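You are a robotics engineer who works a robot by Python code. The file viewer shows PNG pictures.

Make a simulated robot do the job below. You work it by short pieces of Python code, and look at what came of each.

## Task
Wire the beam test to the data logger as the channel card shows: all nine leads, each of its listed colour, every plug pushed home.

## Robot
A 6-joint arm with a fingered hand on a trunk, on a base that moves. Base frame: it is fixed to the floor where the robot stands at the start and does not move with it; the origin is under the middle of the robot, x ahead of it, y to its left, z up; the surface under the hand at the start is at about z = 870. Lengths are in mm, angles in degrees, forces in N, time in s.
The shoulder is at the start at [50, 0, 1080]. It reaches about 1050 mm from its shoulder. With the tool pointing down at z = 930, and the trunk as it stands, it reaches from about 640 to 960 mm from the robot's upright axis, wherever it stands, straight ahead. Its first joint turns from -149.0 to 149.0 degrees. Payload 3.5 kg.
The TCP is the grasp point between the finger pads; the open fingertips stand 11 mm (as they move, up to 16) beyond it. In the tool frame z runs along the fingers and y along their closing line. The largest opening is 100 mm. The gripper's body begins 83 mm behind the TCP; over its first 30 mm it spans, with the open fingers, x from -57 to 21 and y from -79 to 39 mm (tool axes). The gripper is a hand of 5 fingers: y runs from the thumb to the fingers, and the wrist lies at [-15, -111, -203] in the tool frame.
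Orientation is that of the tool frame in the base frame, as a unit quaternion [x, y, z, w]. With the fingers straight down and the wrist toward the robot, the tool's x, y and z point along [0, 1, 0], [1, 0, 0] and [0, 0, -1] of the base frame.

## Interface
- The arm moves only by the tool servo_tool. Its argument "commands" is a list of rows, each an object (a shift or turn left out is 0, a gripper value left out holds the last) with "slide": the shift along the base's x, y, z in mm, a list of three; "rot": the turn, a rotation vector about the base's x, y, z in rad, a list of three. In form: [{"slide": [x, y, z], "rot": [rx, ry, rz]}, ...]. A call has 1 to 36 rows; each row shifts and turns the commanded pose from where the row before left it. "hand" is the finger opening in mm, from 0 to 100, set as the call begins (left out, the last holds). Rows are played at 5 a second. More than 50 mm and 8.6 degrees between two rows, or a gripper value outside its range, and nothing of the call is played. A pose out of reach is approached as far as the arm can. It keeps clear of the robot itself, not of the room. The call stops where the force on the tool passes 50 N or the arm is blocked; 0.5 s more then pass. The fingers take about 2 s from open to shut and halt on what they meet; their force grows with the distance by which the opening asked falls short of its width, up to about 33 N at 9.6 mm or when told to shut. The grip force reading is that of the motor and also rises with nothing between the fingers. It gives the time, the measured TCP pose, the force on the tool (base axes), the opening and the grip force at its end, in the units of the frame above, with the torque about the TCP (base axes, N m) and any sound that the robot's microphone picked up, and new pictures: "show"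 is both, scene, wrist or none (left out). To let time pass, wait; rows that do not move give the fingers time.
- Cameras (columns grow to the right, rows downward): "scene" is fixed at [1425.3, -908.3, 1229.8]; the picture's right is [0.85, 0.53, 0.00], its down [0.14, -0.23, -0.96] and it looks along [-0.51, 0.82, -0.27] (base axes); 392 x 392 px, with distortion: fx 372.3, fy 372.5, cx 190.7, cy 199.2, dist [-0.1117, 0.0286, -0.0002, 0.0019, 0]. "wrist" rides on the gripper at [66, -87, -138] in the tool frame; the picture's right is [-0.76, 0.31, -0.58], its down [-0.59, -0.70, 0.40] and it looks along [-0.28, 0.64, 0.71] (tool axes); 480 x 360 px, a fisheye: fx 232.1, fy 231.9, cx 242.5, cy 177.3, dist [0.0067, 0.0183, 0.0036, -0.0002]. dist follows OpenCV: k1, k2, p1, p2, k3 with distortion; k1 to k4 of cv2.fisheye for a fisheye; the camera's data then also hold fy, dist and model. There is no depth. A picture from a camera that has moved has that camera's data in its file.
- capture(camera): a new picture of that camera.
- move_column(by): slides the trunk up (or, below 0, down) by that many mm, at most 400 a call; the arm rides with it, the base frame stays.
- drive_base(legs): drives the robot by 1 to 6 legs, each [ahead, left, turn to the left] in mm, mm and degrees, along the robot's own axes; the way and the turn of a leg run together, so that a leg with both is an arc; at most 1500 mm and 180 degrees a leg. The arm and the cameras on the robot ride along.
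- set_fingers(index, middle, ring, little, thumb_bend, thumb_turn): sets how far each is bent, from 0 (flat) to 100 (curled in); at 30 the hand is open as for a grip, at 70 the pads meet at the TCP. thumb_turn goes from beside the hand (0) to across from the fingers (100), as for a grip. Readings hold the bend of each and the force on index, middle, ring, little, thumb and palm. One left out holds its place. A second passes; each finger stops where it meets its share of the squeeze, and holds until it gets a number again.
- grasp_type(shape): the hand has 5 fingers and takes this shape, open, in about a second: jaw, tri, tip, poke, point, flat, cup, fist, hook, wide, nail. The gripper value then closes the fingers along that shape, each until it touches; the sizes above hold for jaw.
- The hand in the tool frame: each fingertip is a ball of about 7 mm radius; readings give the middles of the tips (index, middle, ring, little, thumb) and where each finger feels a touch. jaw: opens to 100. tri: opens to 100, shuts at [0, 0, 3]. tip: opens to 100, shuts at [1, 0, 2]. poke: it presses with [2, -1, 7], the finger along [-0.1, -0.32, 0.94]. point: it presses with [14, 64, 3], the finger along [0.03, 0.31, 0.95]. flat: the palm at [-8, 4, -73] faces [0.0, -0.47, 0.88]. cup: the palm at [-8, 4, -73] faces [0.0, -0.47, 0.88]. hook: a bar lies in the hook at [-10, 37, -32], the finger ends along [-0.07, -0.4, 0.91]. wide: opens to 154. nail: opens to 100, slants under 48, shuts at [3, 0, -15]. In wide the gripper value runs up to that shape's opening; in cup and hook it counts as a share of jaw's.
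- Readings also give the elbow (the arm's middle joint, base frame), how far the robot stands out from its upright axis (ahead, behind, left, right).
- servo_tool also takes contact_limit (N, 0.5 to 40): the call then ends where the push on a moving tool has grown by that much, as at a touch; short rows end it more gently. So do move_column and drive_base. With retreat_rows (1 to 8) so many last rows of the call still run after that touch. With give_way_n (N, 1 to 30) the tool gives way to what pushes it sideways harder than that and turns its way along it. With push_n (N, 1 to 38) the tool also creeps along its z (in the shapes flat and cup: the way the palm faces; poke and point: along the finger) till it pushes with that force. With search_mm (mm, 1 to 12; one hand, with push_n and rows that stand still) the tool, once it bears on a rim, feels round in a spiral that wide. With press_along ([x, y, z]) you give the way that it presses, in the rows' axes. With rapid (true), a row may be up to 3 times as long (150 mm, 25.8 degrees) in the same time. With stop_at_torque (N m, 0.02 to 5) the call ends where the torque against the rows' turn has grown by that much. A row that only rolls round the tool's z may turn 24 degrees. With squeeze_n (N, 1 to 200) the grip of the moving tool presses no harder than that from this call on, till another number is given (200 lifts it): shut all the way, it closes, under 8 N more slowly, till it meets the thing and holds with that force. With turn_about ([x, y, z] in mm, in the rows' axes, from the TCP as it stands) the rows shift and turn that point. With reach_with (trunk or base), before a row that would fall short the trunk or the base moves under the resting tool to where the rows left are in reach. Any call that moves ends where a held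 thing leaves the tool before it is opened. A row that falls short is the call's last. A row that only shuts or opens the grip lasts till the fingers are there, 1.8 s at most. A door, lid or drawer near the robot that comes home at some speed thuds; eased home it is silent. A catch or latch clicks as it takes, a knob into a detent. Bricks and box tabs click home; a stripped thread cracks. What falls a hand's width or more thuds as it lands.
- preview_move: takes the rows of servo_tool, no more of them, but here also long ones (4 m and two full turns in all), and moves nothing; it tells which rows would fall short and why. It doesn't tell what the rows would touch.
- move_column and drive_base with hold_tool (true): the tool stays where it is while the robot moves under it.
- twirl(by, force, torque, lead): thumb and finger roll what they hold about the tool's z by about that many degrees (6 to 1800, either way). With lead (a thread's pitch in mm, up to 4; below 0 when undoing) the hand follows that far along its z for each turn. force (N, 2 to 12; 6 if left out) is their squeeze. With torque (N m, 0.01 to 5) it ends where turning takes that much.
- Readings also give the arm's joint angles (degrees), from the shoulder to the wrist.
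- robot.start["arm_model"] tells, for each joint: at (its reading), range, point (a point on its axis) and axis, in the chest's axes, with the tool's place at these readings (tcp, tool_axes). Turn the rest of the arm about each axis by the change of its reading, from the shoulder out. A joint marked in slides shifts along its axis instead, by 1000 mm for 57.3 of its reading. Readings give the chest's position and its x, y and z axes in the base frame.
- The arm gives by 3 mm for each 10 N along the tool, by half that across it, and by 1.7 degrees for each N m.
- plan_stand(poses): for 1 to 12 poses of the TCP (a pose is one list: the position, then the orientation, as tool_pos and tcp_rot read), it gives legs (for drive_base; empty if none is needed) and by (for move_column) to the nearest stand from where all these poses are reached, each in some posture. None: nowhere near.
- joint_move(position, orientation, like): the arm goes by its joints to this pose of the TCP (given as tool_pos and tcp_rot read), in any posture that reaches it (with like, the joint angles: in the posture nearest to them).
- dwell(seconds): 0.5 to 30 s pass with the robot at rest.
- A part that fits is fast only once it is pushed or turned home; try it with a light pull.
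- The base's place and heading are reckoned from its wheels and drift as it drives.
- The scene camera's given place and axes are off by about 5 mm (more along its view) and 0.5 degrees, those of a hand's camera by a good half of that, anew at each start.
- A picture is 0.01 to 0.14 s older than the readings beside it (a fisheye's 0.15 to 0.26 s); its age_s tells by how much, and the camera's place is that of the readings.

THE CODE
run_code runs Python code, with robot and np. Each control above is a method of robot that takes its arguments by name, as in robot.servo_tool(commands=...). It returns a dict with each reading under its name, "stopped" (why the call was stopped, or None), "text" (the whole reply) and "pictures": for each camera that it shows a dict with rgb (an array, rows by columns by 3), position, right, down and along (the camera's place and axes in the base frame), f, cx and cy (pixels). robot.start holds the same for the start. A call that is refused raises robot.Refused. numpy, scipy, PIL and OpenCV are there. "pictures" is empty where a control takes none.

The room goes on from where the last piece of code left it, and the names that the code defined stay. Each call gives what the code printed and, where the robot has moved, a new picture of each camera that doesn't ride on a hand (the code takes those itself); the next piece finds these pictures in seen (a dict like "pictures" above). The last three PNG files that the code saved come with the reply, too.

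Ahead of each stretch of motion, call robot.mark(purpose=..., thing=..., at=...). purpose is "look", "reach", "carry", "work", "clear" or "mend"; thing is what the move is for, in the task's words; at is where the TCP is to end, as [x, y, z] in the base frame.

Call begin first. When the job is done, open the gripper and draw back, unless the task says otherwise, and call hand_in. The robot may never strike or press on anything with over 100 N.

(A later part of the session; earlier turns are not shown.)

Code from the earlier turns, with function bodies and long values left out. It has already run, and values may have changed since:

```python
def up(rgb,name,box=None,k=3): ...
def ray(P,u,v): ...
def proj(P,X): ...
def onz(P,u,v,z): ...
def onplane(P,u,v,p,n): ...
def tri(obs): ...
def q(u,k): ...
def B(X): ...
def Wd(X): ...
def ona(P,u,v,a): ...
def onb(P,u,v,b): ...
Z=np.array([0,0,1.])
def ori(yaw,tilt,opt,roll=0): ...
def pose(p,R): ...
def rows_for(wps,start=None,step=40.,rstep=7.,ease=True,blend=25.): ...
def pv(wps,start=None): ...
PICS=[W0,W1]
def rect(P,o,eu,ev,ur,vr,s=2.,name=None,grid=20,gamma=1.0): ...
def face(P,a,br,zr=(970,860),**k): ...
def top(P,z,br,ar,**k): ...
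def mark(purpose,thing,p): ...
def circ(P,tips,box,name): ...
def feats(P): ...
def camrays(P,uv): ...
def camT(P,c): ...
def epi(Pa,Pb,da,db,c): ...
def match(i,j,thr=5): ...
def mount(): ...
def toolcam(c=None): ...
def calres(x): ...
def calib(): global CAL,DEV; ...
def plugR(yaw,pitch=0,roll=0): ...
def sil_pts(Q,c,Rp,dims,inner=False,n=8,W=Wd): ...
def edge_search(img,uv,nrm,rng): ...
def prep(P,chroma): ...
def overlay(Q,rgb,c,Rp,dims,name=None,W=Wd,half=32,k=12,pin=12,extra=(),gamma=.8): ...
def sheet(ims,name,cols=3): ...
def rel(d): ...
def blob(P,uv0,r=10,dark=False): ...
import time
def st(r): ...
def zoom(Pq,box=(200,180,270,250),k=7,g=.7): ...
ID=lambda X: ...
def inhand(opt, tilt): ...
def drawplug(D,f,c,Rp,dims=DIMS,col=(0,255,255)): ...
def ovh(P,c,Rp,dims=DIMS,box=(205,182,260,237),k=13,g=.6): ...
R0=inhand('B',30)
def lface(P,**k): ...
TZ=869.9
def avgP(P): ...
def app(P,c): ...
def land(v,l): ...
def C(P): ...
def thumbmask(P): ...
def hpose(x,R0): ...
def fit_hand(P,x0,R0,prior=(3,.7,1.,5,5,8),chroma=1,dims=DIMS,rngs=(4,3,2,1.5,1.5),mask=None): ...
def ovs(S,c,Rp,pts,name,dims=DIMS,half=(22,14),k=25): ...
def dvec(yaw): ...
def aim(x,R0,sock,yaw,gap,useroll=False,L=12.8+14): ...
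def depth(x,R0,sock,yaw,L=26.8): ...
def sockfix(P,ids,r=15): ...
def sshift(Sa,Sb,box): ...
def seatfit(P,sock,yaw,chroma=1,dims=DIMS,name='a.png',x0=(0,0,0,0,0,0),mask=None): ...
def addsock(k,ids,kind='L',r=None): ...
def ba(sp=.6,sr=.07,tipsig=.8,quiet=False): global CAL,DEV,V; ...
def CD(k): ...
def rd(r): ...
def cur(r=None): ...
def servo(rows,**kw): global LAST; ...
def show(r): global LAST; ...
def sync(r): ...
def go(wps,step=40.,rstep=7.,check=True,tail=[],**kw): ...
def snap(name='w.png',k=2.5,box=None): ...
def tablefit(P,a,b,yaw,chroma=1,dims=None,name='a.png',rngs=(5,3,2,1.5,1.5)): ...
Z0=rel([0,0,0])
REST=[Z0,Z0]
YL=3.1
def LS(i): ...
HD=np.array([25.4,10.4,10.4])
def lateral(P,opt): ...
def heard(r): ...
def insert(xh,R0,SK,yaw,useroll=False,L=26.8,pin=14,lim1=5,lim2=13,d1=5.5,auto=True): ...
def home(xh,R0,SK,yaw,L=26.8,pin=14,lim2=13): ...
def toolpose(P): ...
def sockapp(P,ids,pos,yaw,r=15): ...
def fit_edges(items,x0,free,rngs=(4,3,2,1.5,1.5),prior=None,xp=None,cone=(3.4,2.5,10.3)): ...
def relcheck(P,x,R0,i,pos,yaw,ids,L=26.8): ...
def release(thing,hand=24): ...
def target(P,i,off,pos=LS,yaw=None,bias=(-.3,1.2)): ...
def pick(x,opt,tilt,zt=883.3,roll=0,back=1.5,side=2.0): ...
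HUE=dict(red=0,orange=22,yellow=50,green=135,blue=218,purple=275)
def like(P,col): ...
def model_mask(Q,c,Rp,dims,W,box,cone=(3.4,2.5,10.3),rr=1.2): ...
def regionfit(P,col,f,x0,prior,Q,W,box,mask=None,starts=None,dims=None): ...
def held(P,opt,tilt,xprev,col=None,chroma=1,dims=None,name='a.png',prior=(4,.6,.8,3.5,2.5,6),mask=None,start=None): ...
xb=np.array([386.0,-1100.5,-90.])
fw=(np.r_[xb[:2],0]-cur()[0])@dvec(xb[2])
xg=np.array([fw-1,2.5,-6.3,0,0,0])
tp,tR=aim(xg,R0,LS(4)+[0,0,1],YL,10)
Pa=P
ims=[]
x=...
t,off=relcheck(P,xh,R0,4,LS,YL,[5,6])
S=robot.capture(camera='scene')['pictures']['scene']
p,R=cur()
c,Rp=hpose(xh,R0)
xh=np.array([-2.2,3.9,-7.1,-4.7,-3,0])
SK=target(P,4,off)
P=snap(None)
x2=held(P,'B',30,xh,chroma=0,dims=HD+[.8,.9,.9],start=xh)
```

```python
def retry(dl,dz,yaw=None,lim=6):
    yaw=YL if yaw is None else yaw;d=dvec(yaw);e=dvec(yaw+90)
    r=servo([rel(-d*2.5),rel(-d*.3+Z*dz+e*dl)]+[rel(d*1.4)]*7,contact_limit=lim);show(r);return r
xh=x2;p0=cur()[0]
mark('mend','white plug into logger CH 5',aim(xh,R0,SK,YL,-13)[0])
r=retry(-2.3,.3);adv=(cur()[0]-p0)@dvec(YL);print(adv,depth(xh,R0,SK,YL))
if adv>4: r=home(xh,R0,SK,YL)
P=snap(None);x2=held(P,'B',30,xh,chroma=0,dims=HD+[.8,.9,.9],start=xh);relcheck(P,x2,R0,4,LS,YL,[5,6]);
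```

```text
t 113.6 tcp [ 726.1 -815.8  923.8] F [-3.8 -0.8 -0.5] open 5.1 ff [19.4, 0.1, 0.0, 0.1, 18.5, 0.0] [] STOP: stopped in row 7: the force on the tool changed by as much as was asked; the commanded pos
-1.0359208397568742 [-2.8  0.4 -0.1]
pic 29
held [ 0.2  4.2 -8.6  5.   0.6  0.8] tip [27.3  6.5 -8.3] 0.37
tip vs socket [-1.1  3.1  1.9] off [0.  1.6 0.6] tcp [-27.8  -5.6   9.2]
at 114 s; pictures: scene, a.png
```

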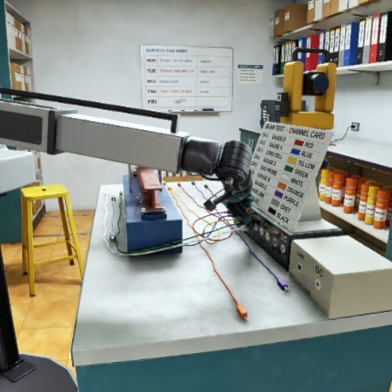

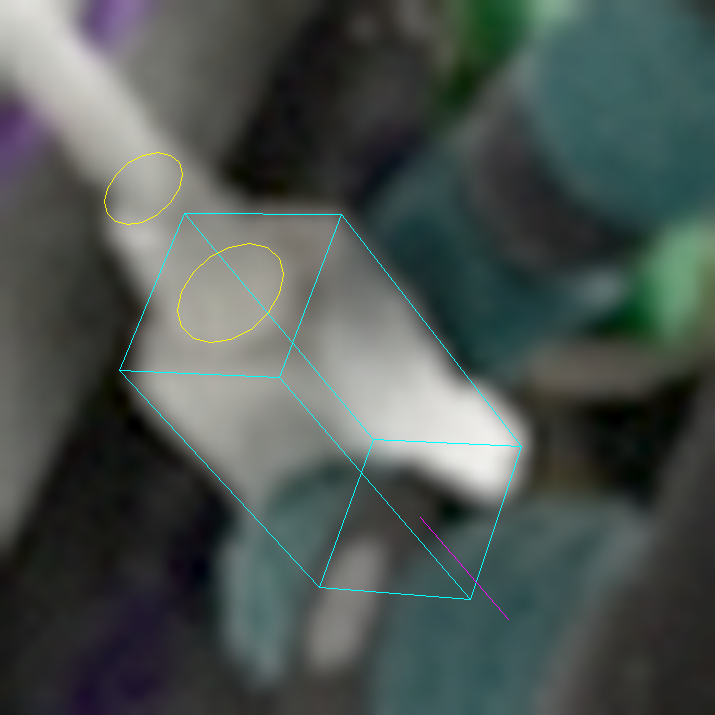

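```python
r=servo([rel(-dvec(YL)*3.5)]*2+REST);show(r)
ims=[]
for k in range(2):
    P=snap(None);x=held(P,'B',30,[-1,0,-7,0,0,0],chroma=0,dims=HD+[.8,.9,.9],name=None,start=[-1,4,-7.5,1,0,0],prior=(4,.6,1,6,4,8));ims.append(ovh(P,*hpose(x,R0),dims=HD+[.8,.9,.9],g=.9));t,off=relcheck(P,x,R0,4,LS,YL,[5,6])
sheet(ims,'a.png');xh=x;print(P['tips'][0],P['tips'][4],P['touch'])
S=robot.capture(camera='scene')['pictures']['scene']
p,R=cur();c,Rp=hpose(xh,R0);ovs(S,p+R@c,R@Rp,[LS(i) for i in range(4,7)],'b.png')
```

```text
t 115.0 tcp [ 718.4 -816.7  922.3] F [-0.1 -0.2 -0.3] open 6.5 ff [19.3, 0.1, 0.1, 0.0, 19.4, 0.0] [] 
pic 30
held [-1.2  3.3 -7.5 -3.9 -1.2 -0.6] tip [25.9  1.5 -8. ] 0.3
tip vs socket [-10.1  -3.    2.6] off [ 0.   1.8 -1.2] tcp [-35.7  -6.5   9.5]
pic 31
held [-1.2  3.3 -7.5 -3.9 -1.2 -0.8] tip [25.9  1.5 -8. ] 0.3
tip vs socket [-10.   -3.    2.6] off [ 0.   1.8 -1.2] tcp [-35.7  -6.5   9.5]
[0.9, 13.5, 2.7] [2.0, -7.0, 2.5] [[0.8, 8.5, 2.4], None, None, None, [1.1, -3.4, 3.4]]
at 115 s; pictures: scene, a.png, b.png
```

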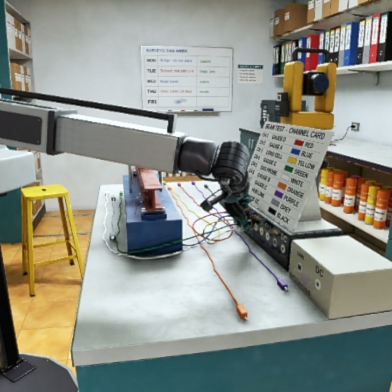

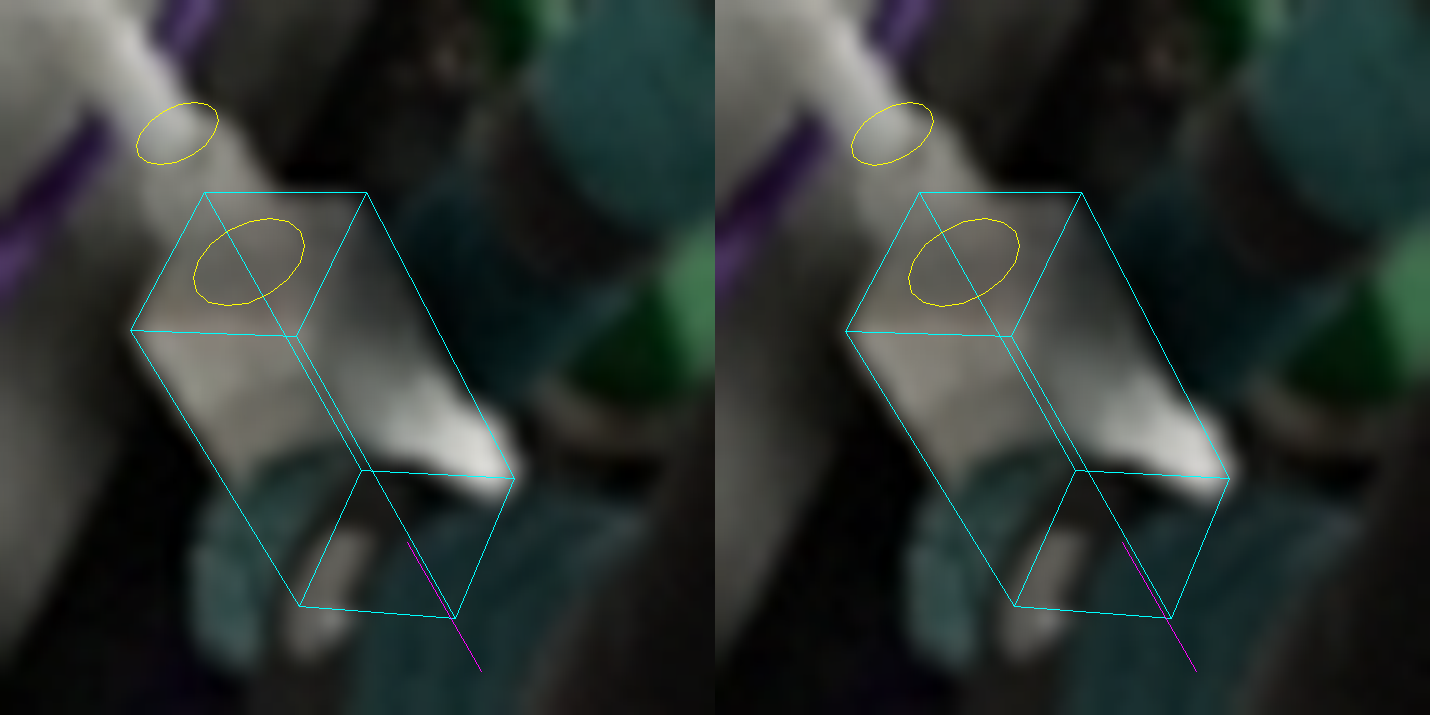

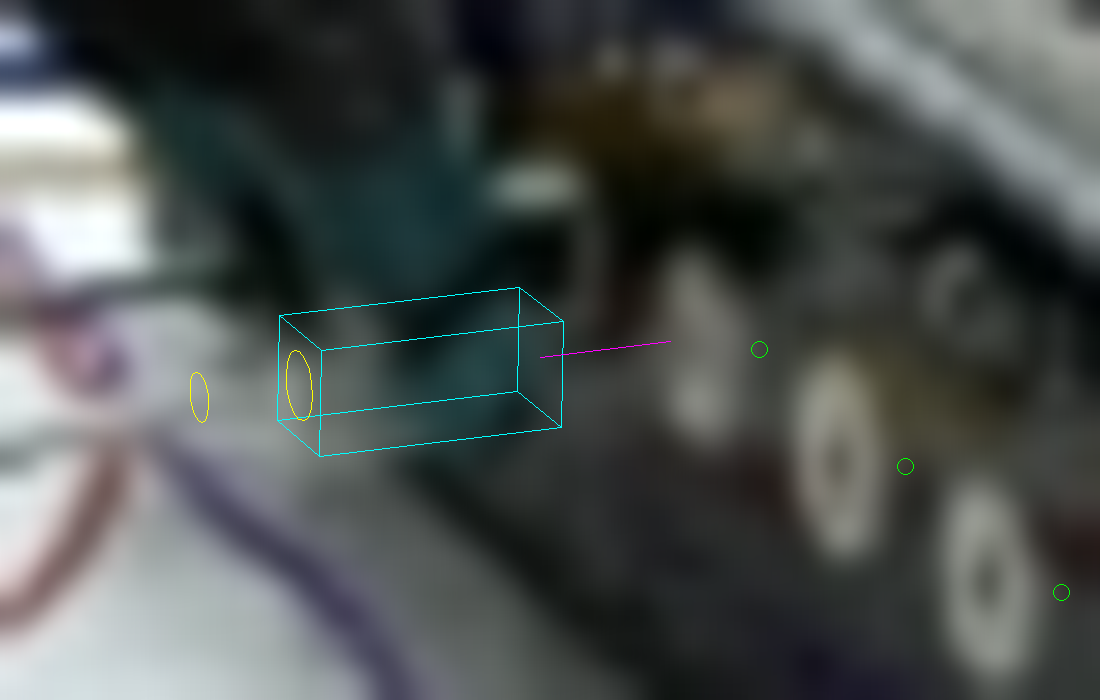

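```python
d=dvec(YL);eL=dvec(YL+90)
r=servo([rel(d*3+eL*2.3-Z*1.3),rel(d*2.5)]+REST);show(r)
WD=HD+[.8,.9,.9]
P=snap(None);xh=held(P,'B',30,[-1,0,-7,0,0,0],chroma=0,dims=WD,start=[-1,3.5,-7.5,-2,-1,0],prior=(4,.6,1,6,4,8));t,off=relcheck(P,xh,R0,4,LS,YL,[5,6]);print(P['tips'][0],P['tips'][4],P['touch'])
```

```text
t 116.2 tcp [ 727.1 -814.2  922.6] F [ 0.1  0.2 -0.5] open 6.5 ff [19.2, 0.0, 0.0, 0.0, 19.3, 0.1] [] 
pic 32
held [-1.   3.5 -7.7 -2.9 -1.4 -1. ] tip [26.1  2.2 -8.4] 0.34
tip vs socket [-2.1  0.4 -0.1] off [0.  1.3 1.3] tcp [-27.9  -3.7   7.2]
[0.9, 13.5, 2.7] [2.0, -7.0, 2.5] [[1.2, 9.2, 2.8], None, None, None, [2.1, -2.9, 3.3]]
at 116 s; pictures: scene, a.png
```

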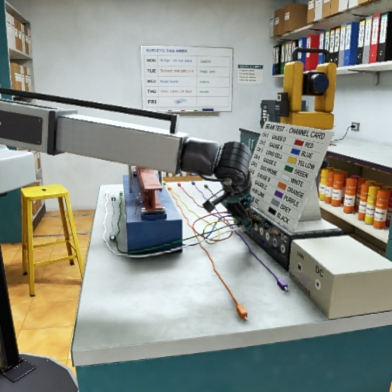

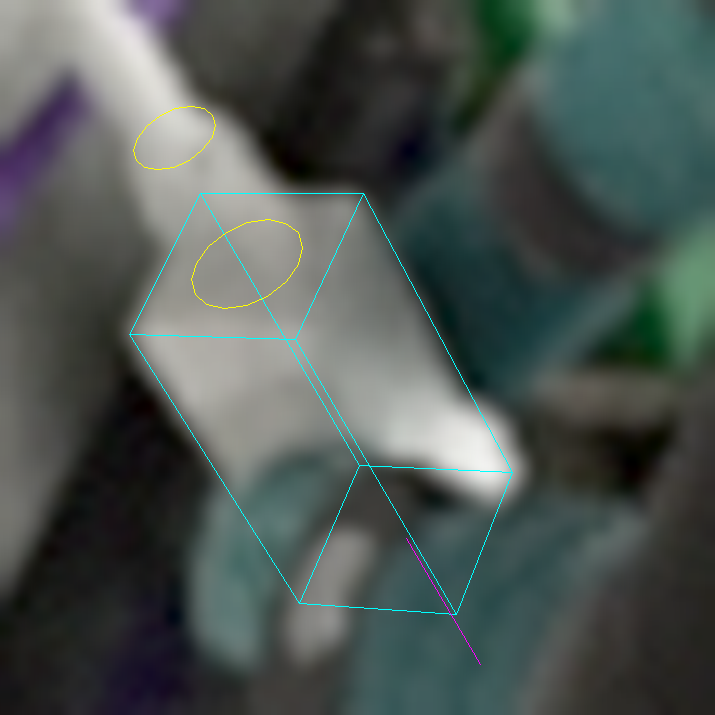

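```python
p0=cur()[0]
mark('work','white plug into logger CH 5',aim(xh,R0,SK,YL,-13)[0])
r=servo([rel(d*.5+Z*.4-eL*.2)]+[rel(d*1.4)]*6,contact_limit=6);show(r);adv=(cur()[0]-p0)@d;print(adv,depth(xh,R0,SK,YL))
if adv>6: r=home(xh,R0,SK,YL)
P=snap(None);x2=held(P,'B',30,xh,chroma=0,dims=WD,start=xh);relcheck(P,x2,R0,4,LS,YL,[5,6]);
```

```text
t 118.0 tcp [ 726.3 -814.7  922.7] F [-3.3 -0.8  0.1] open 6.6 ff [19.4, 0.1, 0.1, 0.0, 19.6, 0.0] [] STOP: stopped in row 5: the force on the tool changed by as much as was asked; the commanded pos
0.7763903554976495 [-2.5  0.6 -1.2]
pic 33
held [-1.   3.5 -7.8 -2.  -1.  -0.5] tip [26.1  2.6 -8.3] 0.29
tip vs socket [-2.3  0.3  1.4] off [0.  1.9 0.1] tcp [-28.1  -4.3   8.6]
at 118 s; pictures: scene, a.png
```

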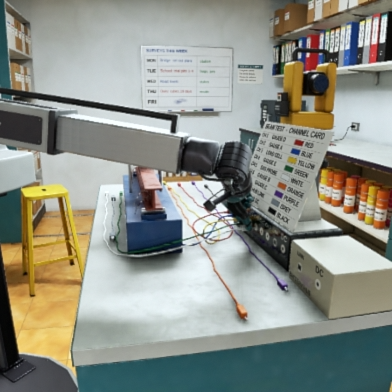

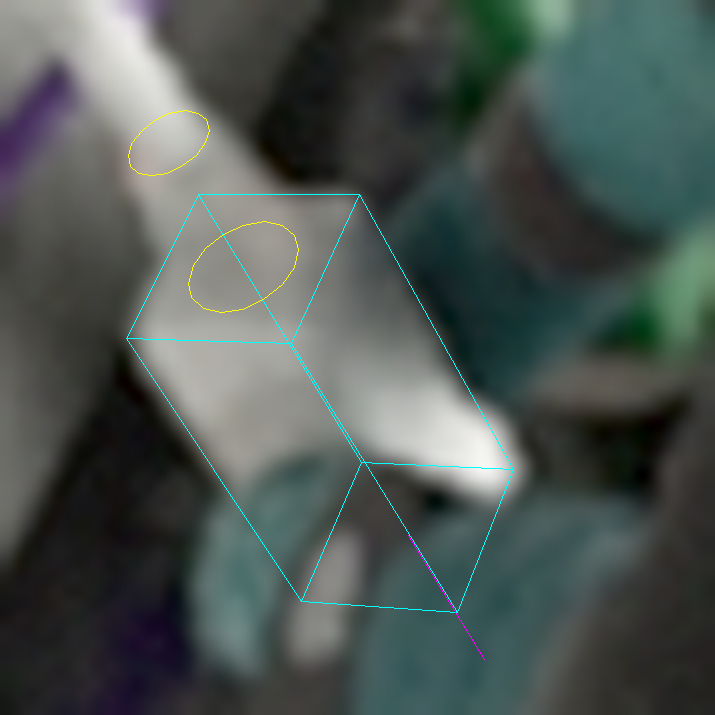

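```python
def search(yaw,w=3,f=15):
    r=servo([Z0]*2,push_n=f,press_along=list(map(float,Wd(dvec(yaw)))),search_mm=w);show(r);print([l for l in r['text'].split('\n')[-3:]]);return r
p0=cur()[0]
r=search(YL);print(plugR(YL).T@(cur()[0]-p0))
P=snap(None);x2=held(P,'B',30,xh,chroma=0,dims=WD,start=xh);relcheck(P,x2,R0,4,LS,YL,[5,6]);
```

```text
t 122.5 tcp [ 737.5 -814.7  923.1] F [-7.2  0.4  0.2] open 6.9 ff [20.5, 0.1, 0.0, 0.0, 20.1, 0.0] [] STOP: stopped in row 2: it sank and bears again, or is held from two sides; the commanded pose i
['chest position: [374.1, -483.9, 1211.6]', 'chest axes: [[1.0, -0.0053, 0.0008], [0.0053, 1.0, -0.0008], [-0.0008, 0.0008, 1.0]]', 'stopped in row 2: it sank and bears again, or is held from two sides; the commanded pose is now the measured one']
[11.2 -0.6  0.4]
pic 34
held [-1.6  3.4 -7.6 -5.1 -1.6 -0.1] tip [25.5  1.  -8.3] 0.43
tip vs socket [ 8.9 -2.1  1. ] off [0.  1.1 0.2] tcp [-16.3  -5.3   8.6]
at 123 s; pictures: scene, a.png
```

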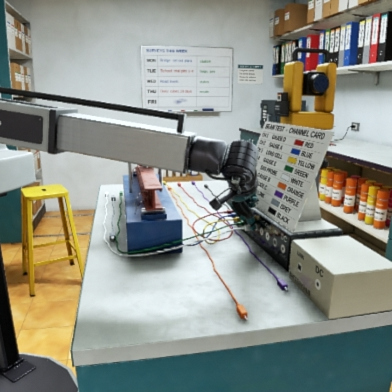

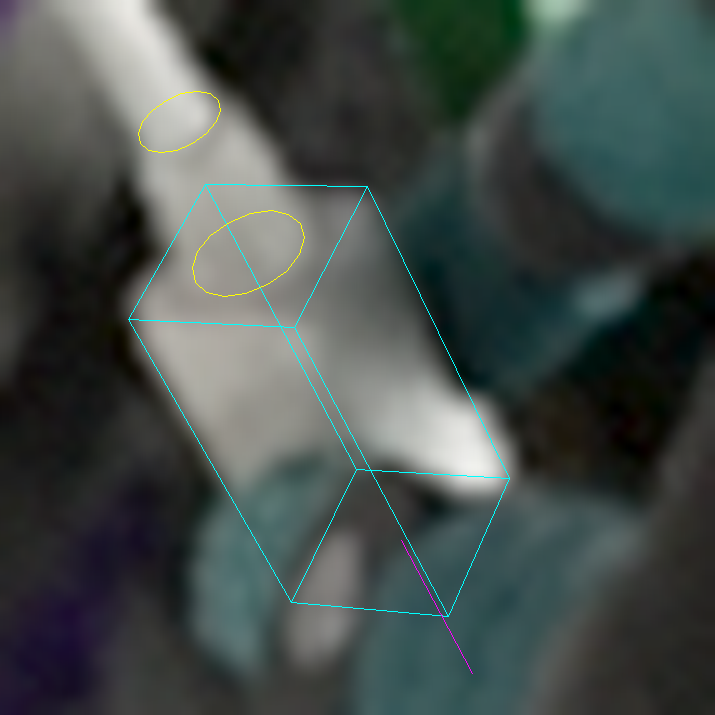

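```python
print(heard(LAST));p0=cur()[0]
r=servo([rel(d*1.2)]*6,contact_limit=12);show(r);print(plugR(YL).T@(cur()[0]-p0))
P=snap(None);x2=held(P,'B',30,xh,chroma=0,dims=WD,start=xh);relcheck(P,x2,R0,4,LS,YL,[5,6]);
```

```text
[]
t 123.9 tcp [ 742.7 -814.5  923.3] F [-12.6  -0.9   0.4] open 4.8 ff [20.6, 0.1, 0.1, 0.0, 19.9, 0.0] ['heard: snap'] 
[ 6.3 -0.   0.1]
pic 35
held [-2.1  3.4 -7.4 -6.3 -1.7 -1.5] tip [25.   0.5 -8.2] 0.46
tip vs socket [12.  -2.5  0.5] off [-0.   1.8  1.5] tcp [-12.6  -5.    8. ]
at 124 s; pictures: scene, a.png
```

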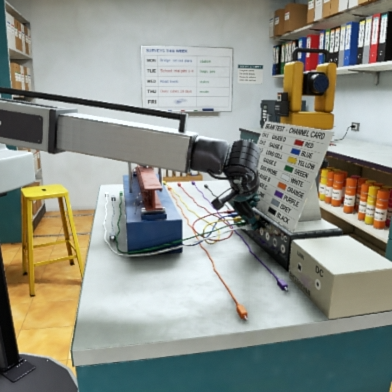

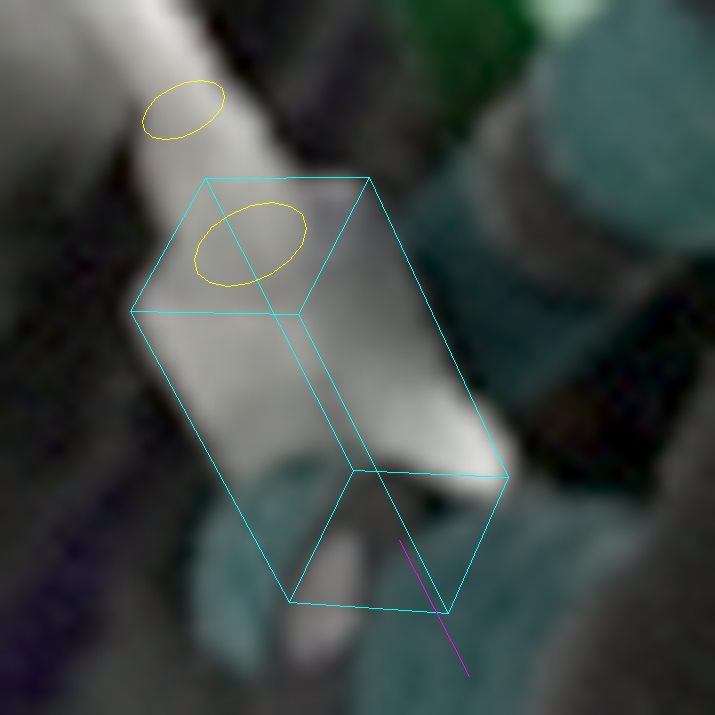

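```python
def release(thing,yaw=None,hand=22):
    yaw=YL if yaw is None else yaw;F=-B(LAST['force'])@dvec(yaw)
    p,R=cur();mark('clear',thing,p+[0,0,40]);r=servo([rel(-dvec(yaw)*min(max(F,0)*.22,3.))],hand=hand);show(r);return cur()
def snap(name='w.png',k=2.5,box=None):
    time.sleep(.45)
    P=robot.capture(camera='wrist')['pictures']['wrist'];P['tcp']=rd(LAST);P['est']=cur();P['tips']=LAST['fingertips'];P['touch']=LAST.get('touch');PICS.append(P);P['id']=len(PICS)-1
    if name: up(P['rgb'],name,box,k)
    print('pic',len(PICS)-1);return P
p,R=release('white plug in CH 5')
mark('reach','orange lead, logger-end plug',[614,-1116,882])
r=go([(p+[-8,0,50],R),([700,-880,990],ori(-12,30,'B')),([630,-1070,965],ori(-78,30,'B')),([613,-1114,915],ori(-90,30,'B'))],tail=REST)
P=snap();xb=tablefit(P,614.3,-1116.3,-90.5,dims=HD+[0,.3,.3])
```

```text
t 124.6 tcp [ 743.2 -814.9  923.2] F [-2.9  0.7  1. ] open 14.0 ff [1.0, 0.0, 0.1, 0.0, 2.8, 0.0] [] 
t 128.6 tcp [  614.5 -1113.7   913.6] F [-0.3  0.1  0. ] open 21.3 ff [0.0, 0.1, 0.0, 0.0, 0.0, 0.0] [] 
pic 36
plug on bench [  614.  -1114.6   -90.5] 0.18
at 129 s; pictures: scene, w.png, a.png
```

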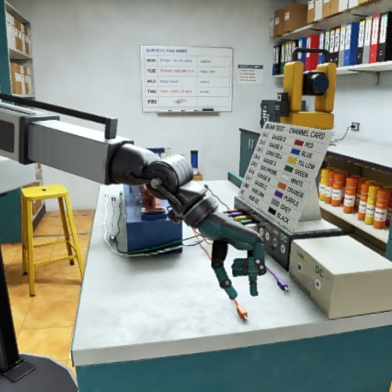

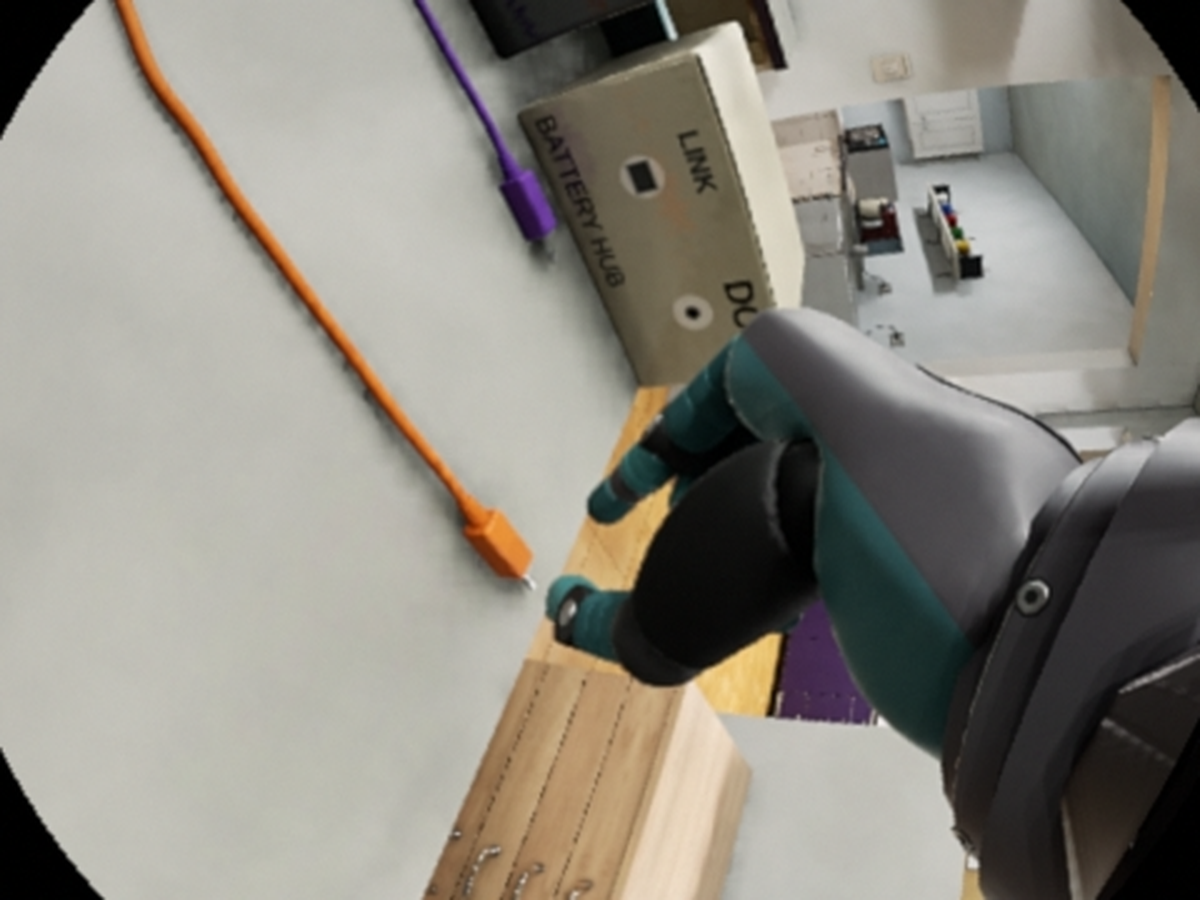

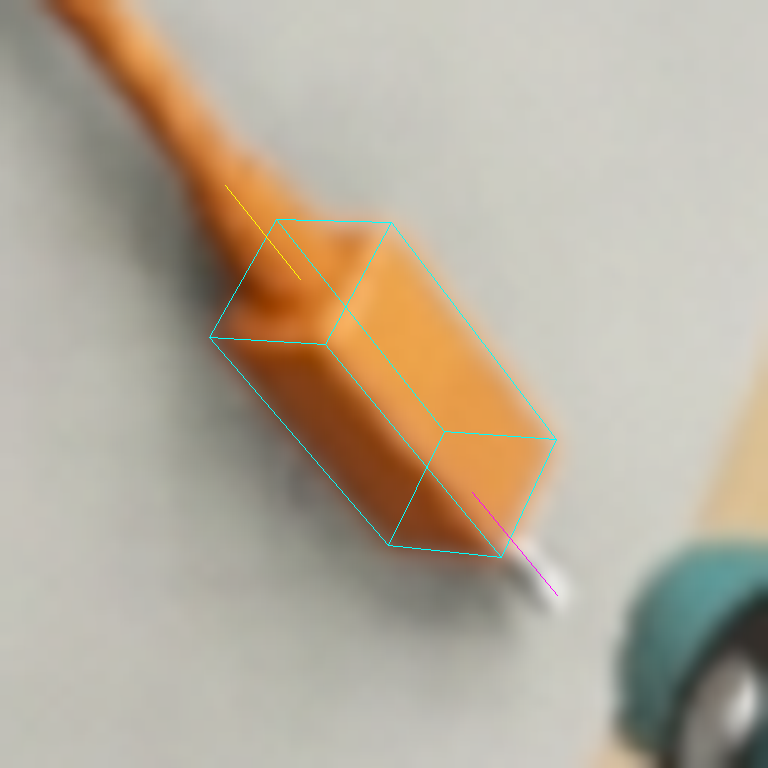

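```python
def release(thing,yaw=None,hand=22):
    yaw=YL if yaw is None else yaw;F=-B(LAST['force'])@dvec(yaw)
    p,R=cur();mark('clear',thing,p+[0,0,40]);r=servo([rel(-dvec(yaw)*min(max(F-3,0)*.25,3.)),Z0,Z0,Z0],hand=hand);show(r);return cur()
xb=np.array([614.1,-1115.5,-90.5])
r=pick(xb,'B',30,side=1.5,back=1.)
xg=np.array([-.5,2.5,-6.3,0,0,0])
tp,tR=aim(xg,R0,LS(5)+[0,0,1],YL,8)
mark('carry','orange lead to logger CH 6',tp)
r=go([([618,-1110,920],ori(-86,30,'B')),([665,-990,970],ori(-45,30,'B')),([708,-875,955],ori(-3,30,'B')),(tp,tR)],tail=REST)
P=snap();xh=held(P,'B',30,xg,'orange');print(P['tips'][0],P['tips'][4],P['touch']);t,off=relcheck(P,xh,R0,5,LS,YL,[6]);print(cur()[0]-toolpose(P)[0])
```

```text
t 129.8 tcp [  614.3 -1116.2   884.5] F [-0.1 -0.9  0.1] open 21.3 ff [0.0, 0.0, 0.0, 0.0, 0.0, 0.1] [] 
t 131.9 tcp [  613.7 -1116.2   884. ] F [-0.1 -0.1  3.3] open 6.8 ff [19.1, 0.0, 0.0, 0.0, 19.0, 0.0] [] 
[1.6, 11.7, 2.8] [-0.4, -9.1, 2.7] [[2.5, 7.7, 3.3], None, None, None, [0.3, -3.8, 1.5]]
t 135.9 tcp [ 721.8 -847.5  919.6] F [ 0.4 -1.   0. ] open 6.7 ff [19.0, 0.0, 0.1, 0.0, 19.1, 0.0] [] 
pic 37
held [-2.3  1.3 -6.6 -0.   0.5 -1. ] tip [24.5  1.3 -6.4] 0.35
[1.6, 11.7, 2.8] [1.6, -9.5, 2.0] [[1.9, 8.2, 3.7], None, None, None, [2.2, -4.3, 1.9]]
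tip vs socket [-10.1  -0.8   0. ] off [-0.   1.8 -0.8] tcp [-34.5  -2.1   6.4]
[ 0.2 -1.6  0.8]
at 136 s; pictures: scene, w.png, a.png
```

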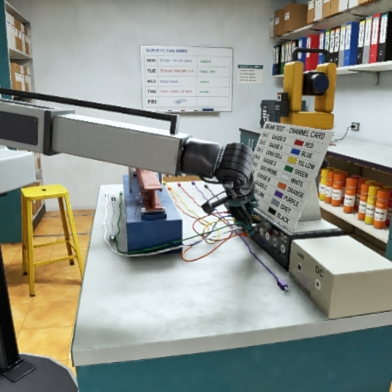

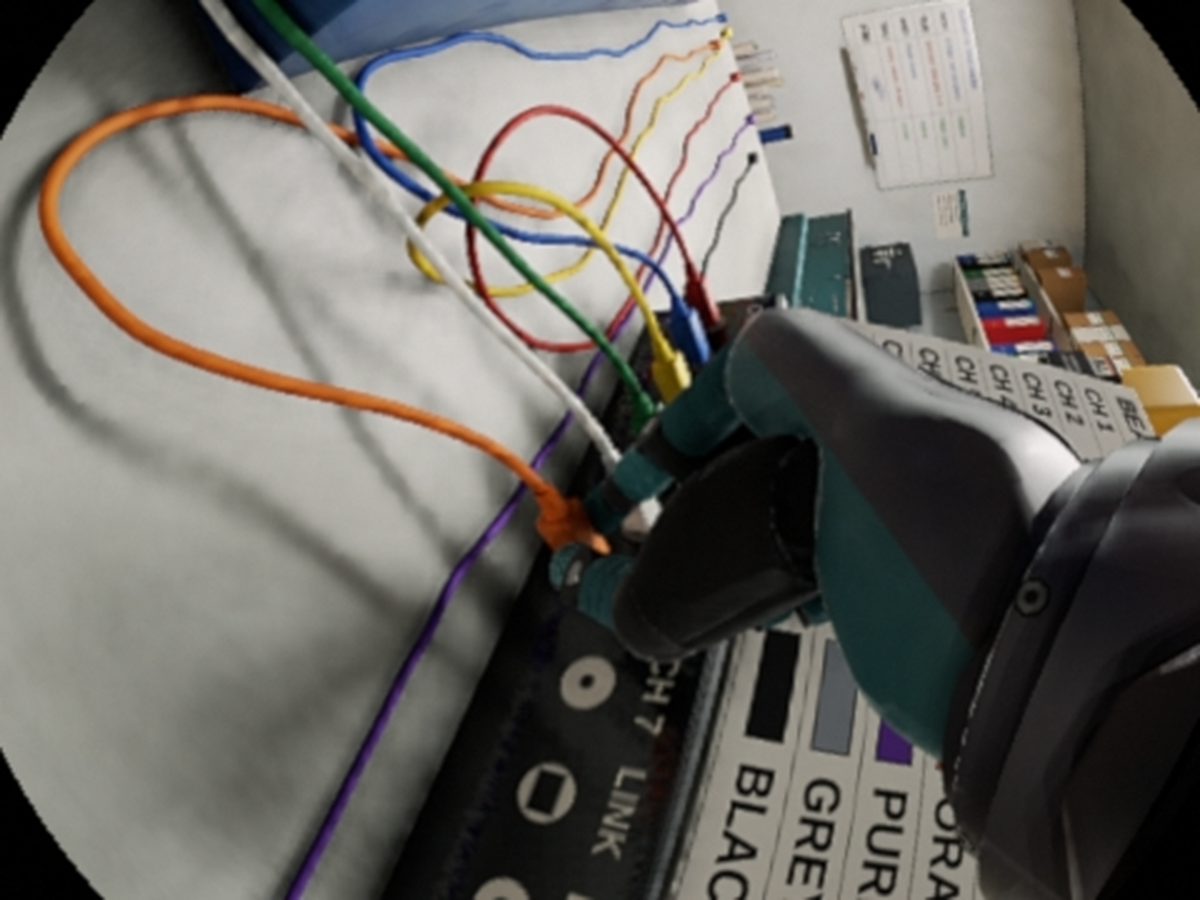

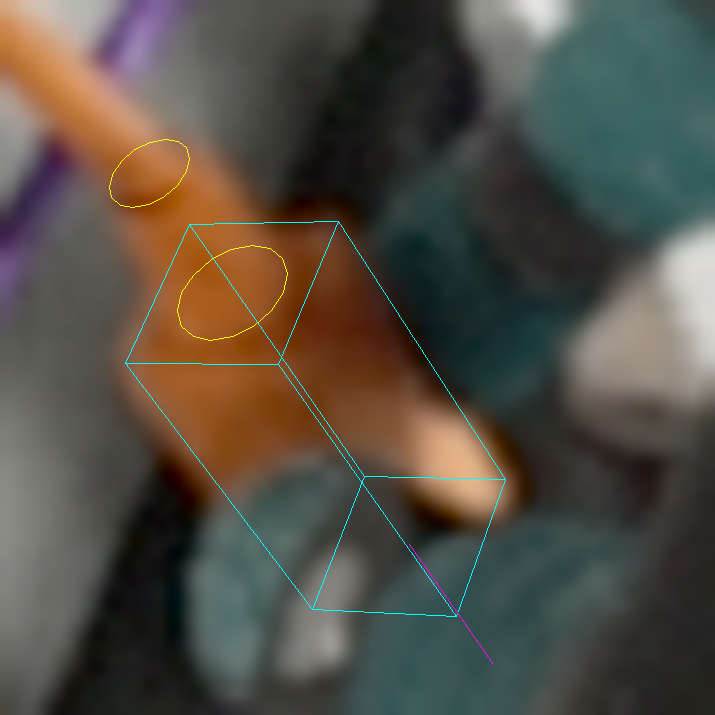

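```python
def held(P,opt,tilt,xprev,col=None,chroma=1,dims=None,name='a.png',prior=(4,.6,.8,4,2.5,6),mask=None,start=None,pin=14.1):
    dims=HD if dims is None else dims;R0=inhand(opt,tilt)
    x0=np.array(xprev,float)[:6];x0[1]=lateral(P,opt);x0[3:]=0;mask=thumbmask(P) if mask is None else mask
    f=lambda x:(*hpose(x,R0),dims+x[6]);cands=[x0]
    if col in HUE:
        box=(185,165,275,250);big=dims+[.4,.8,.8]
        xr,L=regionfit(P,col,lambda x:(*hpose(x,R0),big),x0,prior,toolcam(),ID,box,mask,[np.r_[s,np.zeros(5)] for s in(-.7,0,.9)]);cands=[xr,(xr+x0)/2]
    if start is not None: cands=[np.array(start,float)[:6]]
    res=[fit_edges([(toolcam(),prep(P,chroma),f,ID,mask)],np.r_[x,.3],range(7),rngs=(2.5,2,1.5,1.5,1.2),prior=np.r_[prior,.6],xp=np.r_[x0,.3]) for x in cands]
    x,e=min(res,key=lambda s:s[1]);c,Rp=hpose(x,R0);print('held',x,'tip',R0.T@(c+Rp[:,0]*(dims[0]/2+pin)),round(e,2))
    if name: ovh(P,c,Rp,dims=dims+x[6]).save(name)
    return x[:6]
def plug_in(xh,R0,SK,yaw,useroll=False,L=26.8,pin=14,lim1=6,d1=5.5,w=3):
    r=insert(xh,R0,SK,yaw,useroll,L,pin,lim1,d1=d1,auto=False);dp=depth(xh,R0,SK,yaw,L)
    if r['stopped'] and dp[0]<3:
        if dp[0]<-5: print('EARLY CONTACT');return r
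        r=search(yaw,w);dp=depth(xh,R0,SK,yaw,L);print('after search',dp)
        if dp[0]<4: print('NOT FOUND');return r
        if heard(r): return r
    return home(xh,R0,SK,yaw,L,pin)
xh=held(P,'B',30,xg,'orange',name='b.png');t,off=relcheck(P,xh,R0,5,LS,YL,[6])
SK=target(P,5,off,bias=(-.6,1.2));print(SK-LS(5))
mark('work','orange plug into logger CH 6',aim(xh,R0,SK,YL,-13)[0])
r=plug_in(xh,R0,SK,YL)
P=snap(None);x2=held(P,'B',30,xh,'orange');relcheck(P,x2,R0,5,LS,YL,[6]);
```

```text
held [-1.8  1.4 -7.3 -0.6 -0.3 -1.9  0.7] tip [25.   1.1 -7.4] 0.35
tip vs socket [-9.5 -0.9 -1. ] off [-0.   1.8 -0.8] tcp [-34.5  -2.1   6.4]
[0.1 0.1 1. ]
t 137.6 tcp [ 729.2 -844.6  922.4] F [-3.1  0.2  0.2] open 6.9 ff [19.3, 0.0, 0.0, 0.0, 19.2, 0.0] [] STOP: stopped in row 6: the force on the tool changed by as much as was asked; the commanded pos
depth [-1.9  2.7 -0. ] F [-3.   0.4  0.2]
t 142.0 tcp [ 738.8 -846.   925.2] F [-8.1  0.  -0.9] open 5.3 ff [20.0, 0.1, 0.0, 0.0, 19.7, 0.1] [] STOP: stopped in row 2: it sank and bears again, or is held from two sides; the commanded pose i
['chest position: [375.0, -481.8, 1211.1]', 'chest axes: [[1.0, -0.0053, 0.0007], [0.0053, 1.0, -0.0008], [-0.0007, 0.0008, 1.0]]', 'stopped in row 2: it sank and bears again, or is held from two sides; the commanded pose is now the measured one']
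after search [7.5 0.8 2.6]
t 144.3 tcp [ 742.8 -846.6  925.4] F [-8.8 -0.4 -0.1] open 5.2 ff [20.8, 0.0, 0.0, 0.1, 21.3, 0.1] ['heard: snap'] STOP: stopped in row 9: the force on the tool changed by as much as was asked; the commanded pos
depth [11.4  0.1  2.6] F [-8.8  0.1 -0.1]
pic 38
held [-3.1  1.3 -7.5 -1.1  0.1 -0.1  1.1] tip [23.7  0.7 -7.5] 0.31
tip vs socket [ 9.9 -1.8  2.6] off [ 0.   1.4 -0.1] tcp [-13.7  -2.9  10.3]
at 144 s; pictures: scene, b.png, a.png
```

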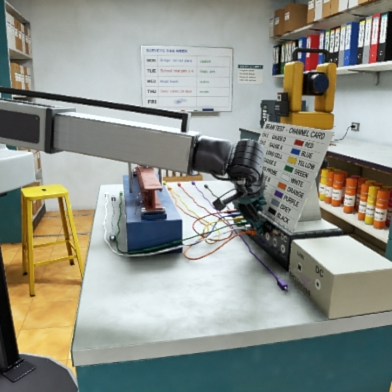

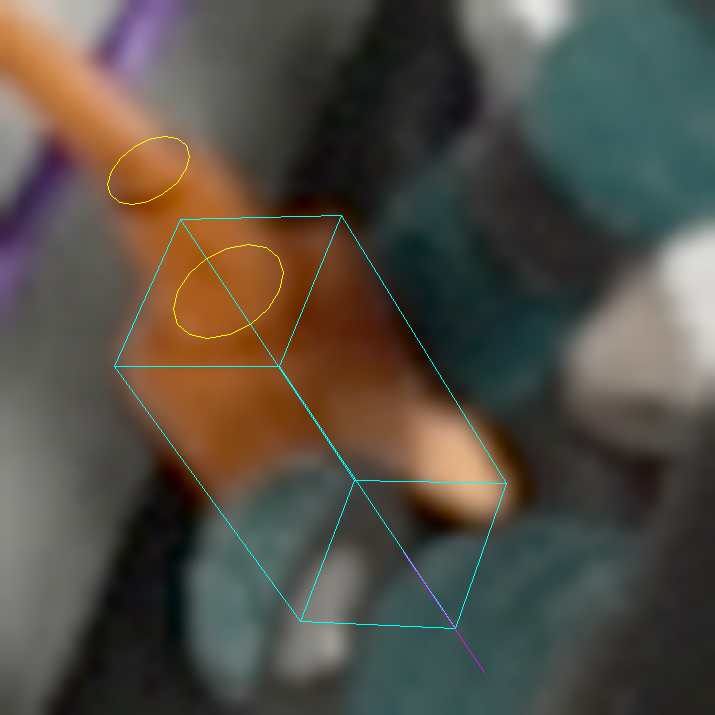

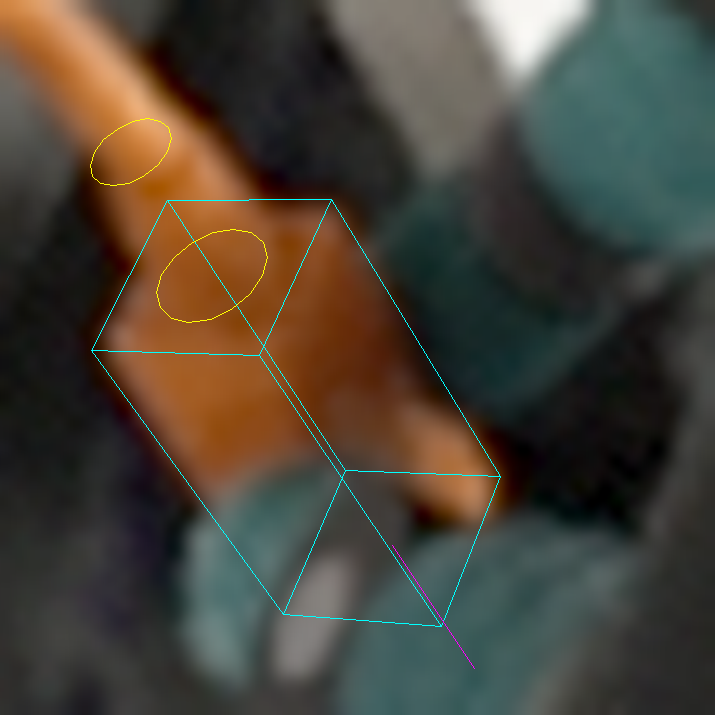

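```python
sheet([top(C(PICS[36]),TZ,(-980,-1170),(780,700),s=6,grid=10,gamma=.7),top(C(PICS[6]),TZ,(-980,-1170),(780,700),s=6,grid=10,gamma=.7)],'a.png',1)
obsL=[];obsD=[]
for k,u,r_ in[(36,(641,176),11),(6,(678,253),15),(14,None,0),(22,(730,143),7),(25,(724,96),7),(4,(453,207),9)]:
    if u: obsL.append((C(PICS[k]),*(np.array(u)+.5)/2.5-.5))
for k,u in[(36,(692,313)),(22,(756,226)),(25,(750,179)),(4,(504,297))]: obsD.append((C(PICS[k]),*(np.array(u)+.5)/2.5-.5))
X,e=tri(obsL);print(B(X),e);X,e=tri(obsD);print(B(X),e)
print(LAST['bend'])
```

```text
[  755.5 -1050.9   912.1] [0.8, 1.8, 1.2, 0.7, 1.4]
[  756.9 -1122.6   911.5] [0.3, 0.4, 0.9, 1.3]
[66.0, 100.0, 100.0, 100.0, 69.0, 100.0]
at 144 s; pictures: a.png
```

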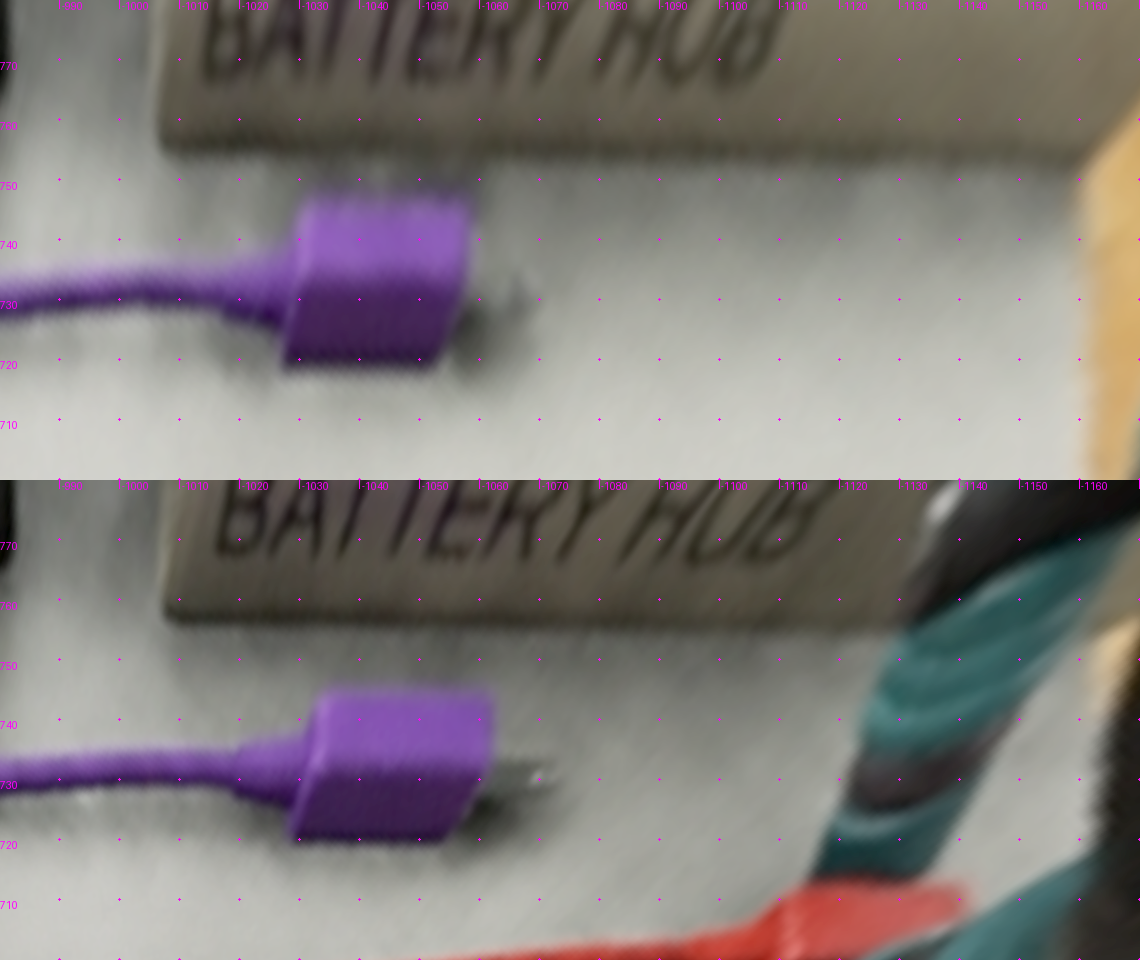

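```python
p,R=release('orange plug in CH 6')
mark('reach','purple lead, logger-end plug',[712,-1040,882])
r=go([(p+[-10,0,50],R),([700,-900,985],ori(-20,30,'B')),([700,-1010,965],ori(-80,30,'B')),([711,-1039,918],ori(-90,30,'B'))],tail=REST,hand=38)
P=snap();xb=tablefit(P,724.8,-1040.7,-90.5,dims=HD+[0,.3,.3]);print(LAST['fingertips'])
S=robot.capture(camera='scene')['pictures']['scene']
rect(S,[0,-1040,0],[1,0,0],[0,0,1],(640,800),(1020,860),s=6,name='b.png',gamma=.7,grid=10);
```

```text
t 145.6 tcp [ 743.6 -846.   924. ] F [-1.   1.1 -1.2] open 21.2 ff [0.0, 0.0, 0.0, 0.1, 0.4, 0.0] [] 
t 149.7 tcp [  712.  -1038.6   917.4] F [-3.1  0.6  2.1] open 38.5 ff [0.0, 3.7, 0.1, 0.1, 0.1, 0.0] [] 
pic 39
plug on bench [  724.2 -1040.7   -90.6] 0.12
[[0.0, 24.9, 4.0], [-9.0, -12.4, -33.1], [-23.9, -17.7, -41.2], [-34.2, -15.6, -49.3], [0.0, -26.1, 3.4]]
at 150 s; pictures: scene, w.png, a.png, b.png
```

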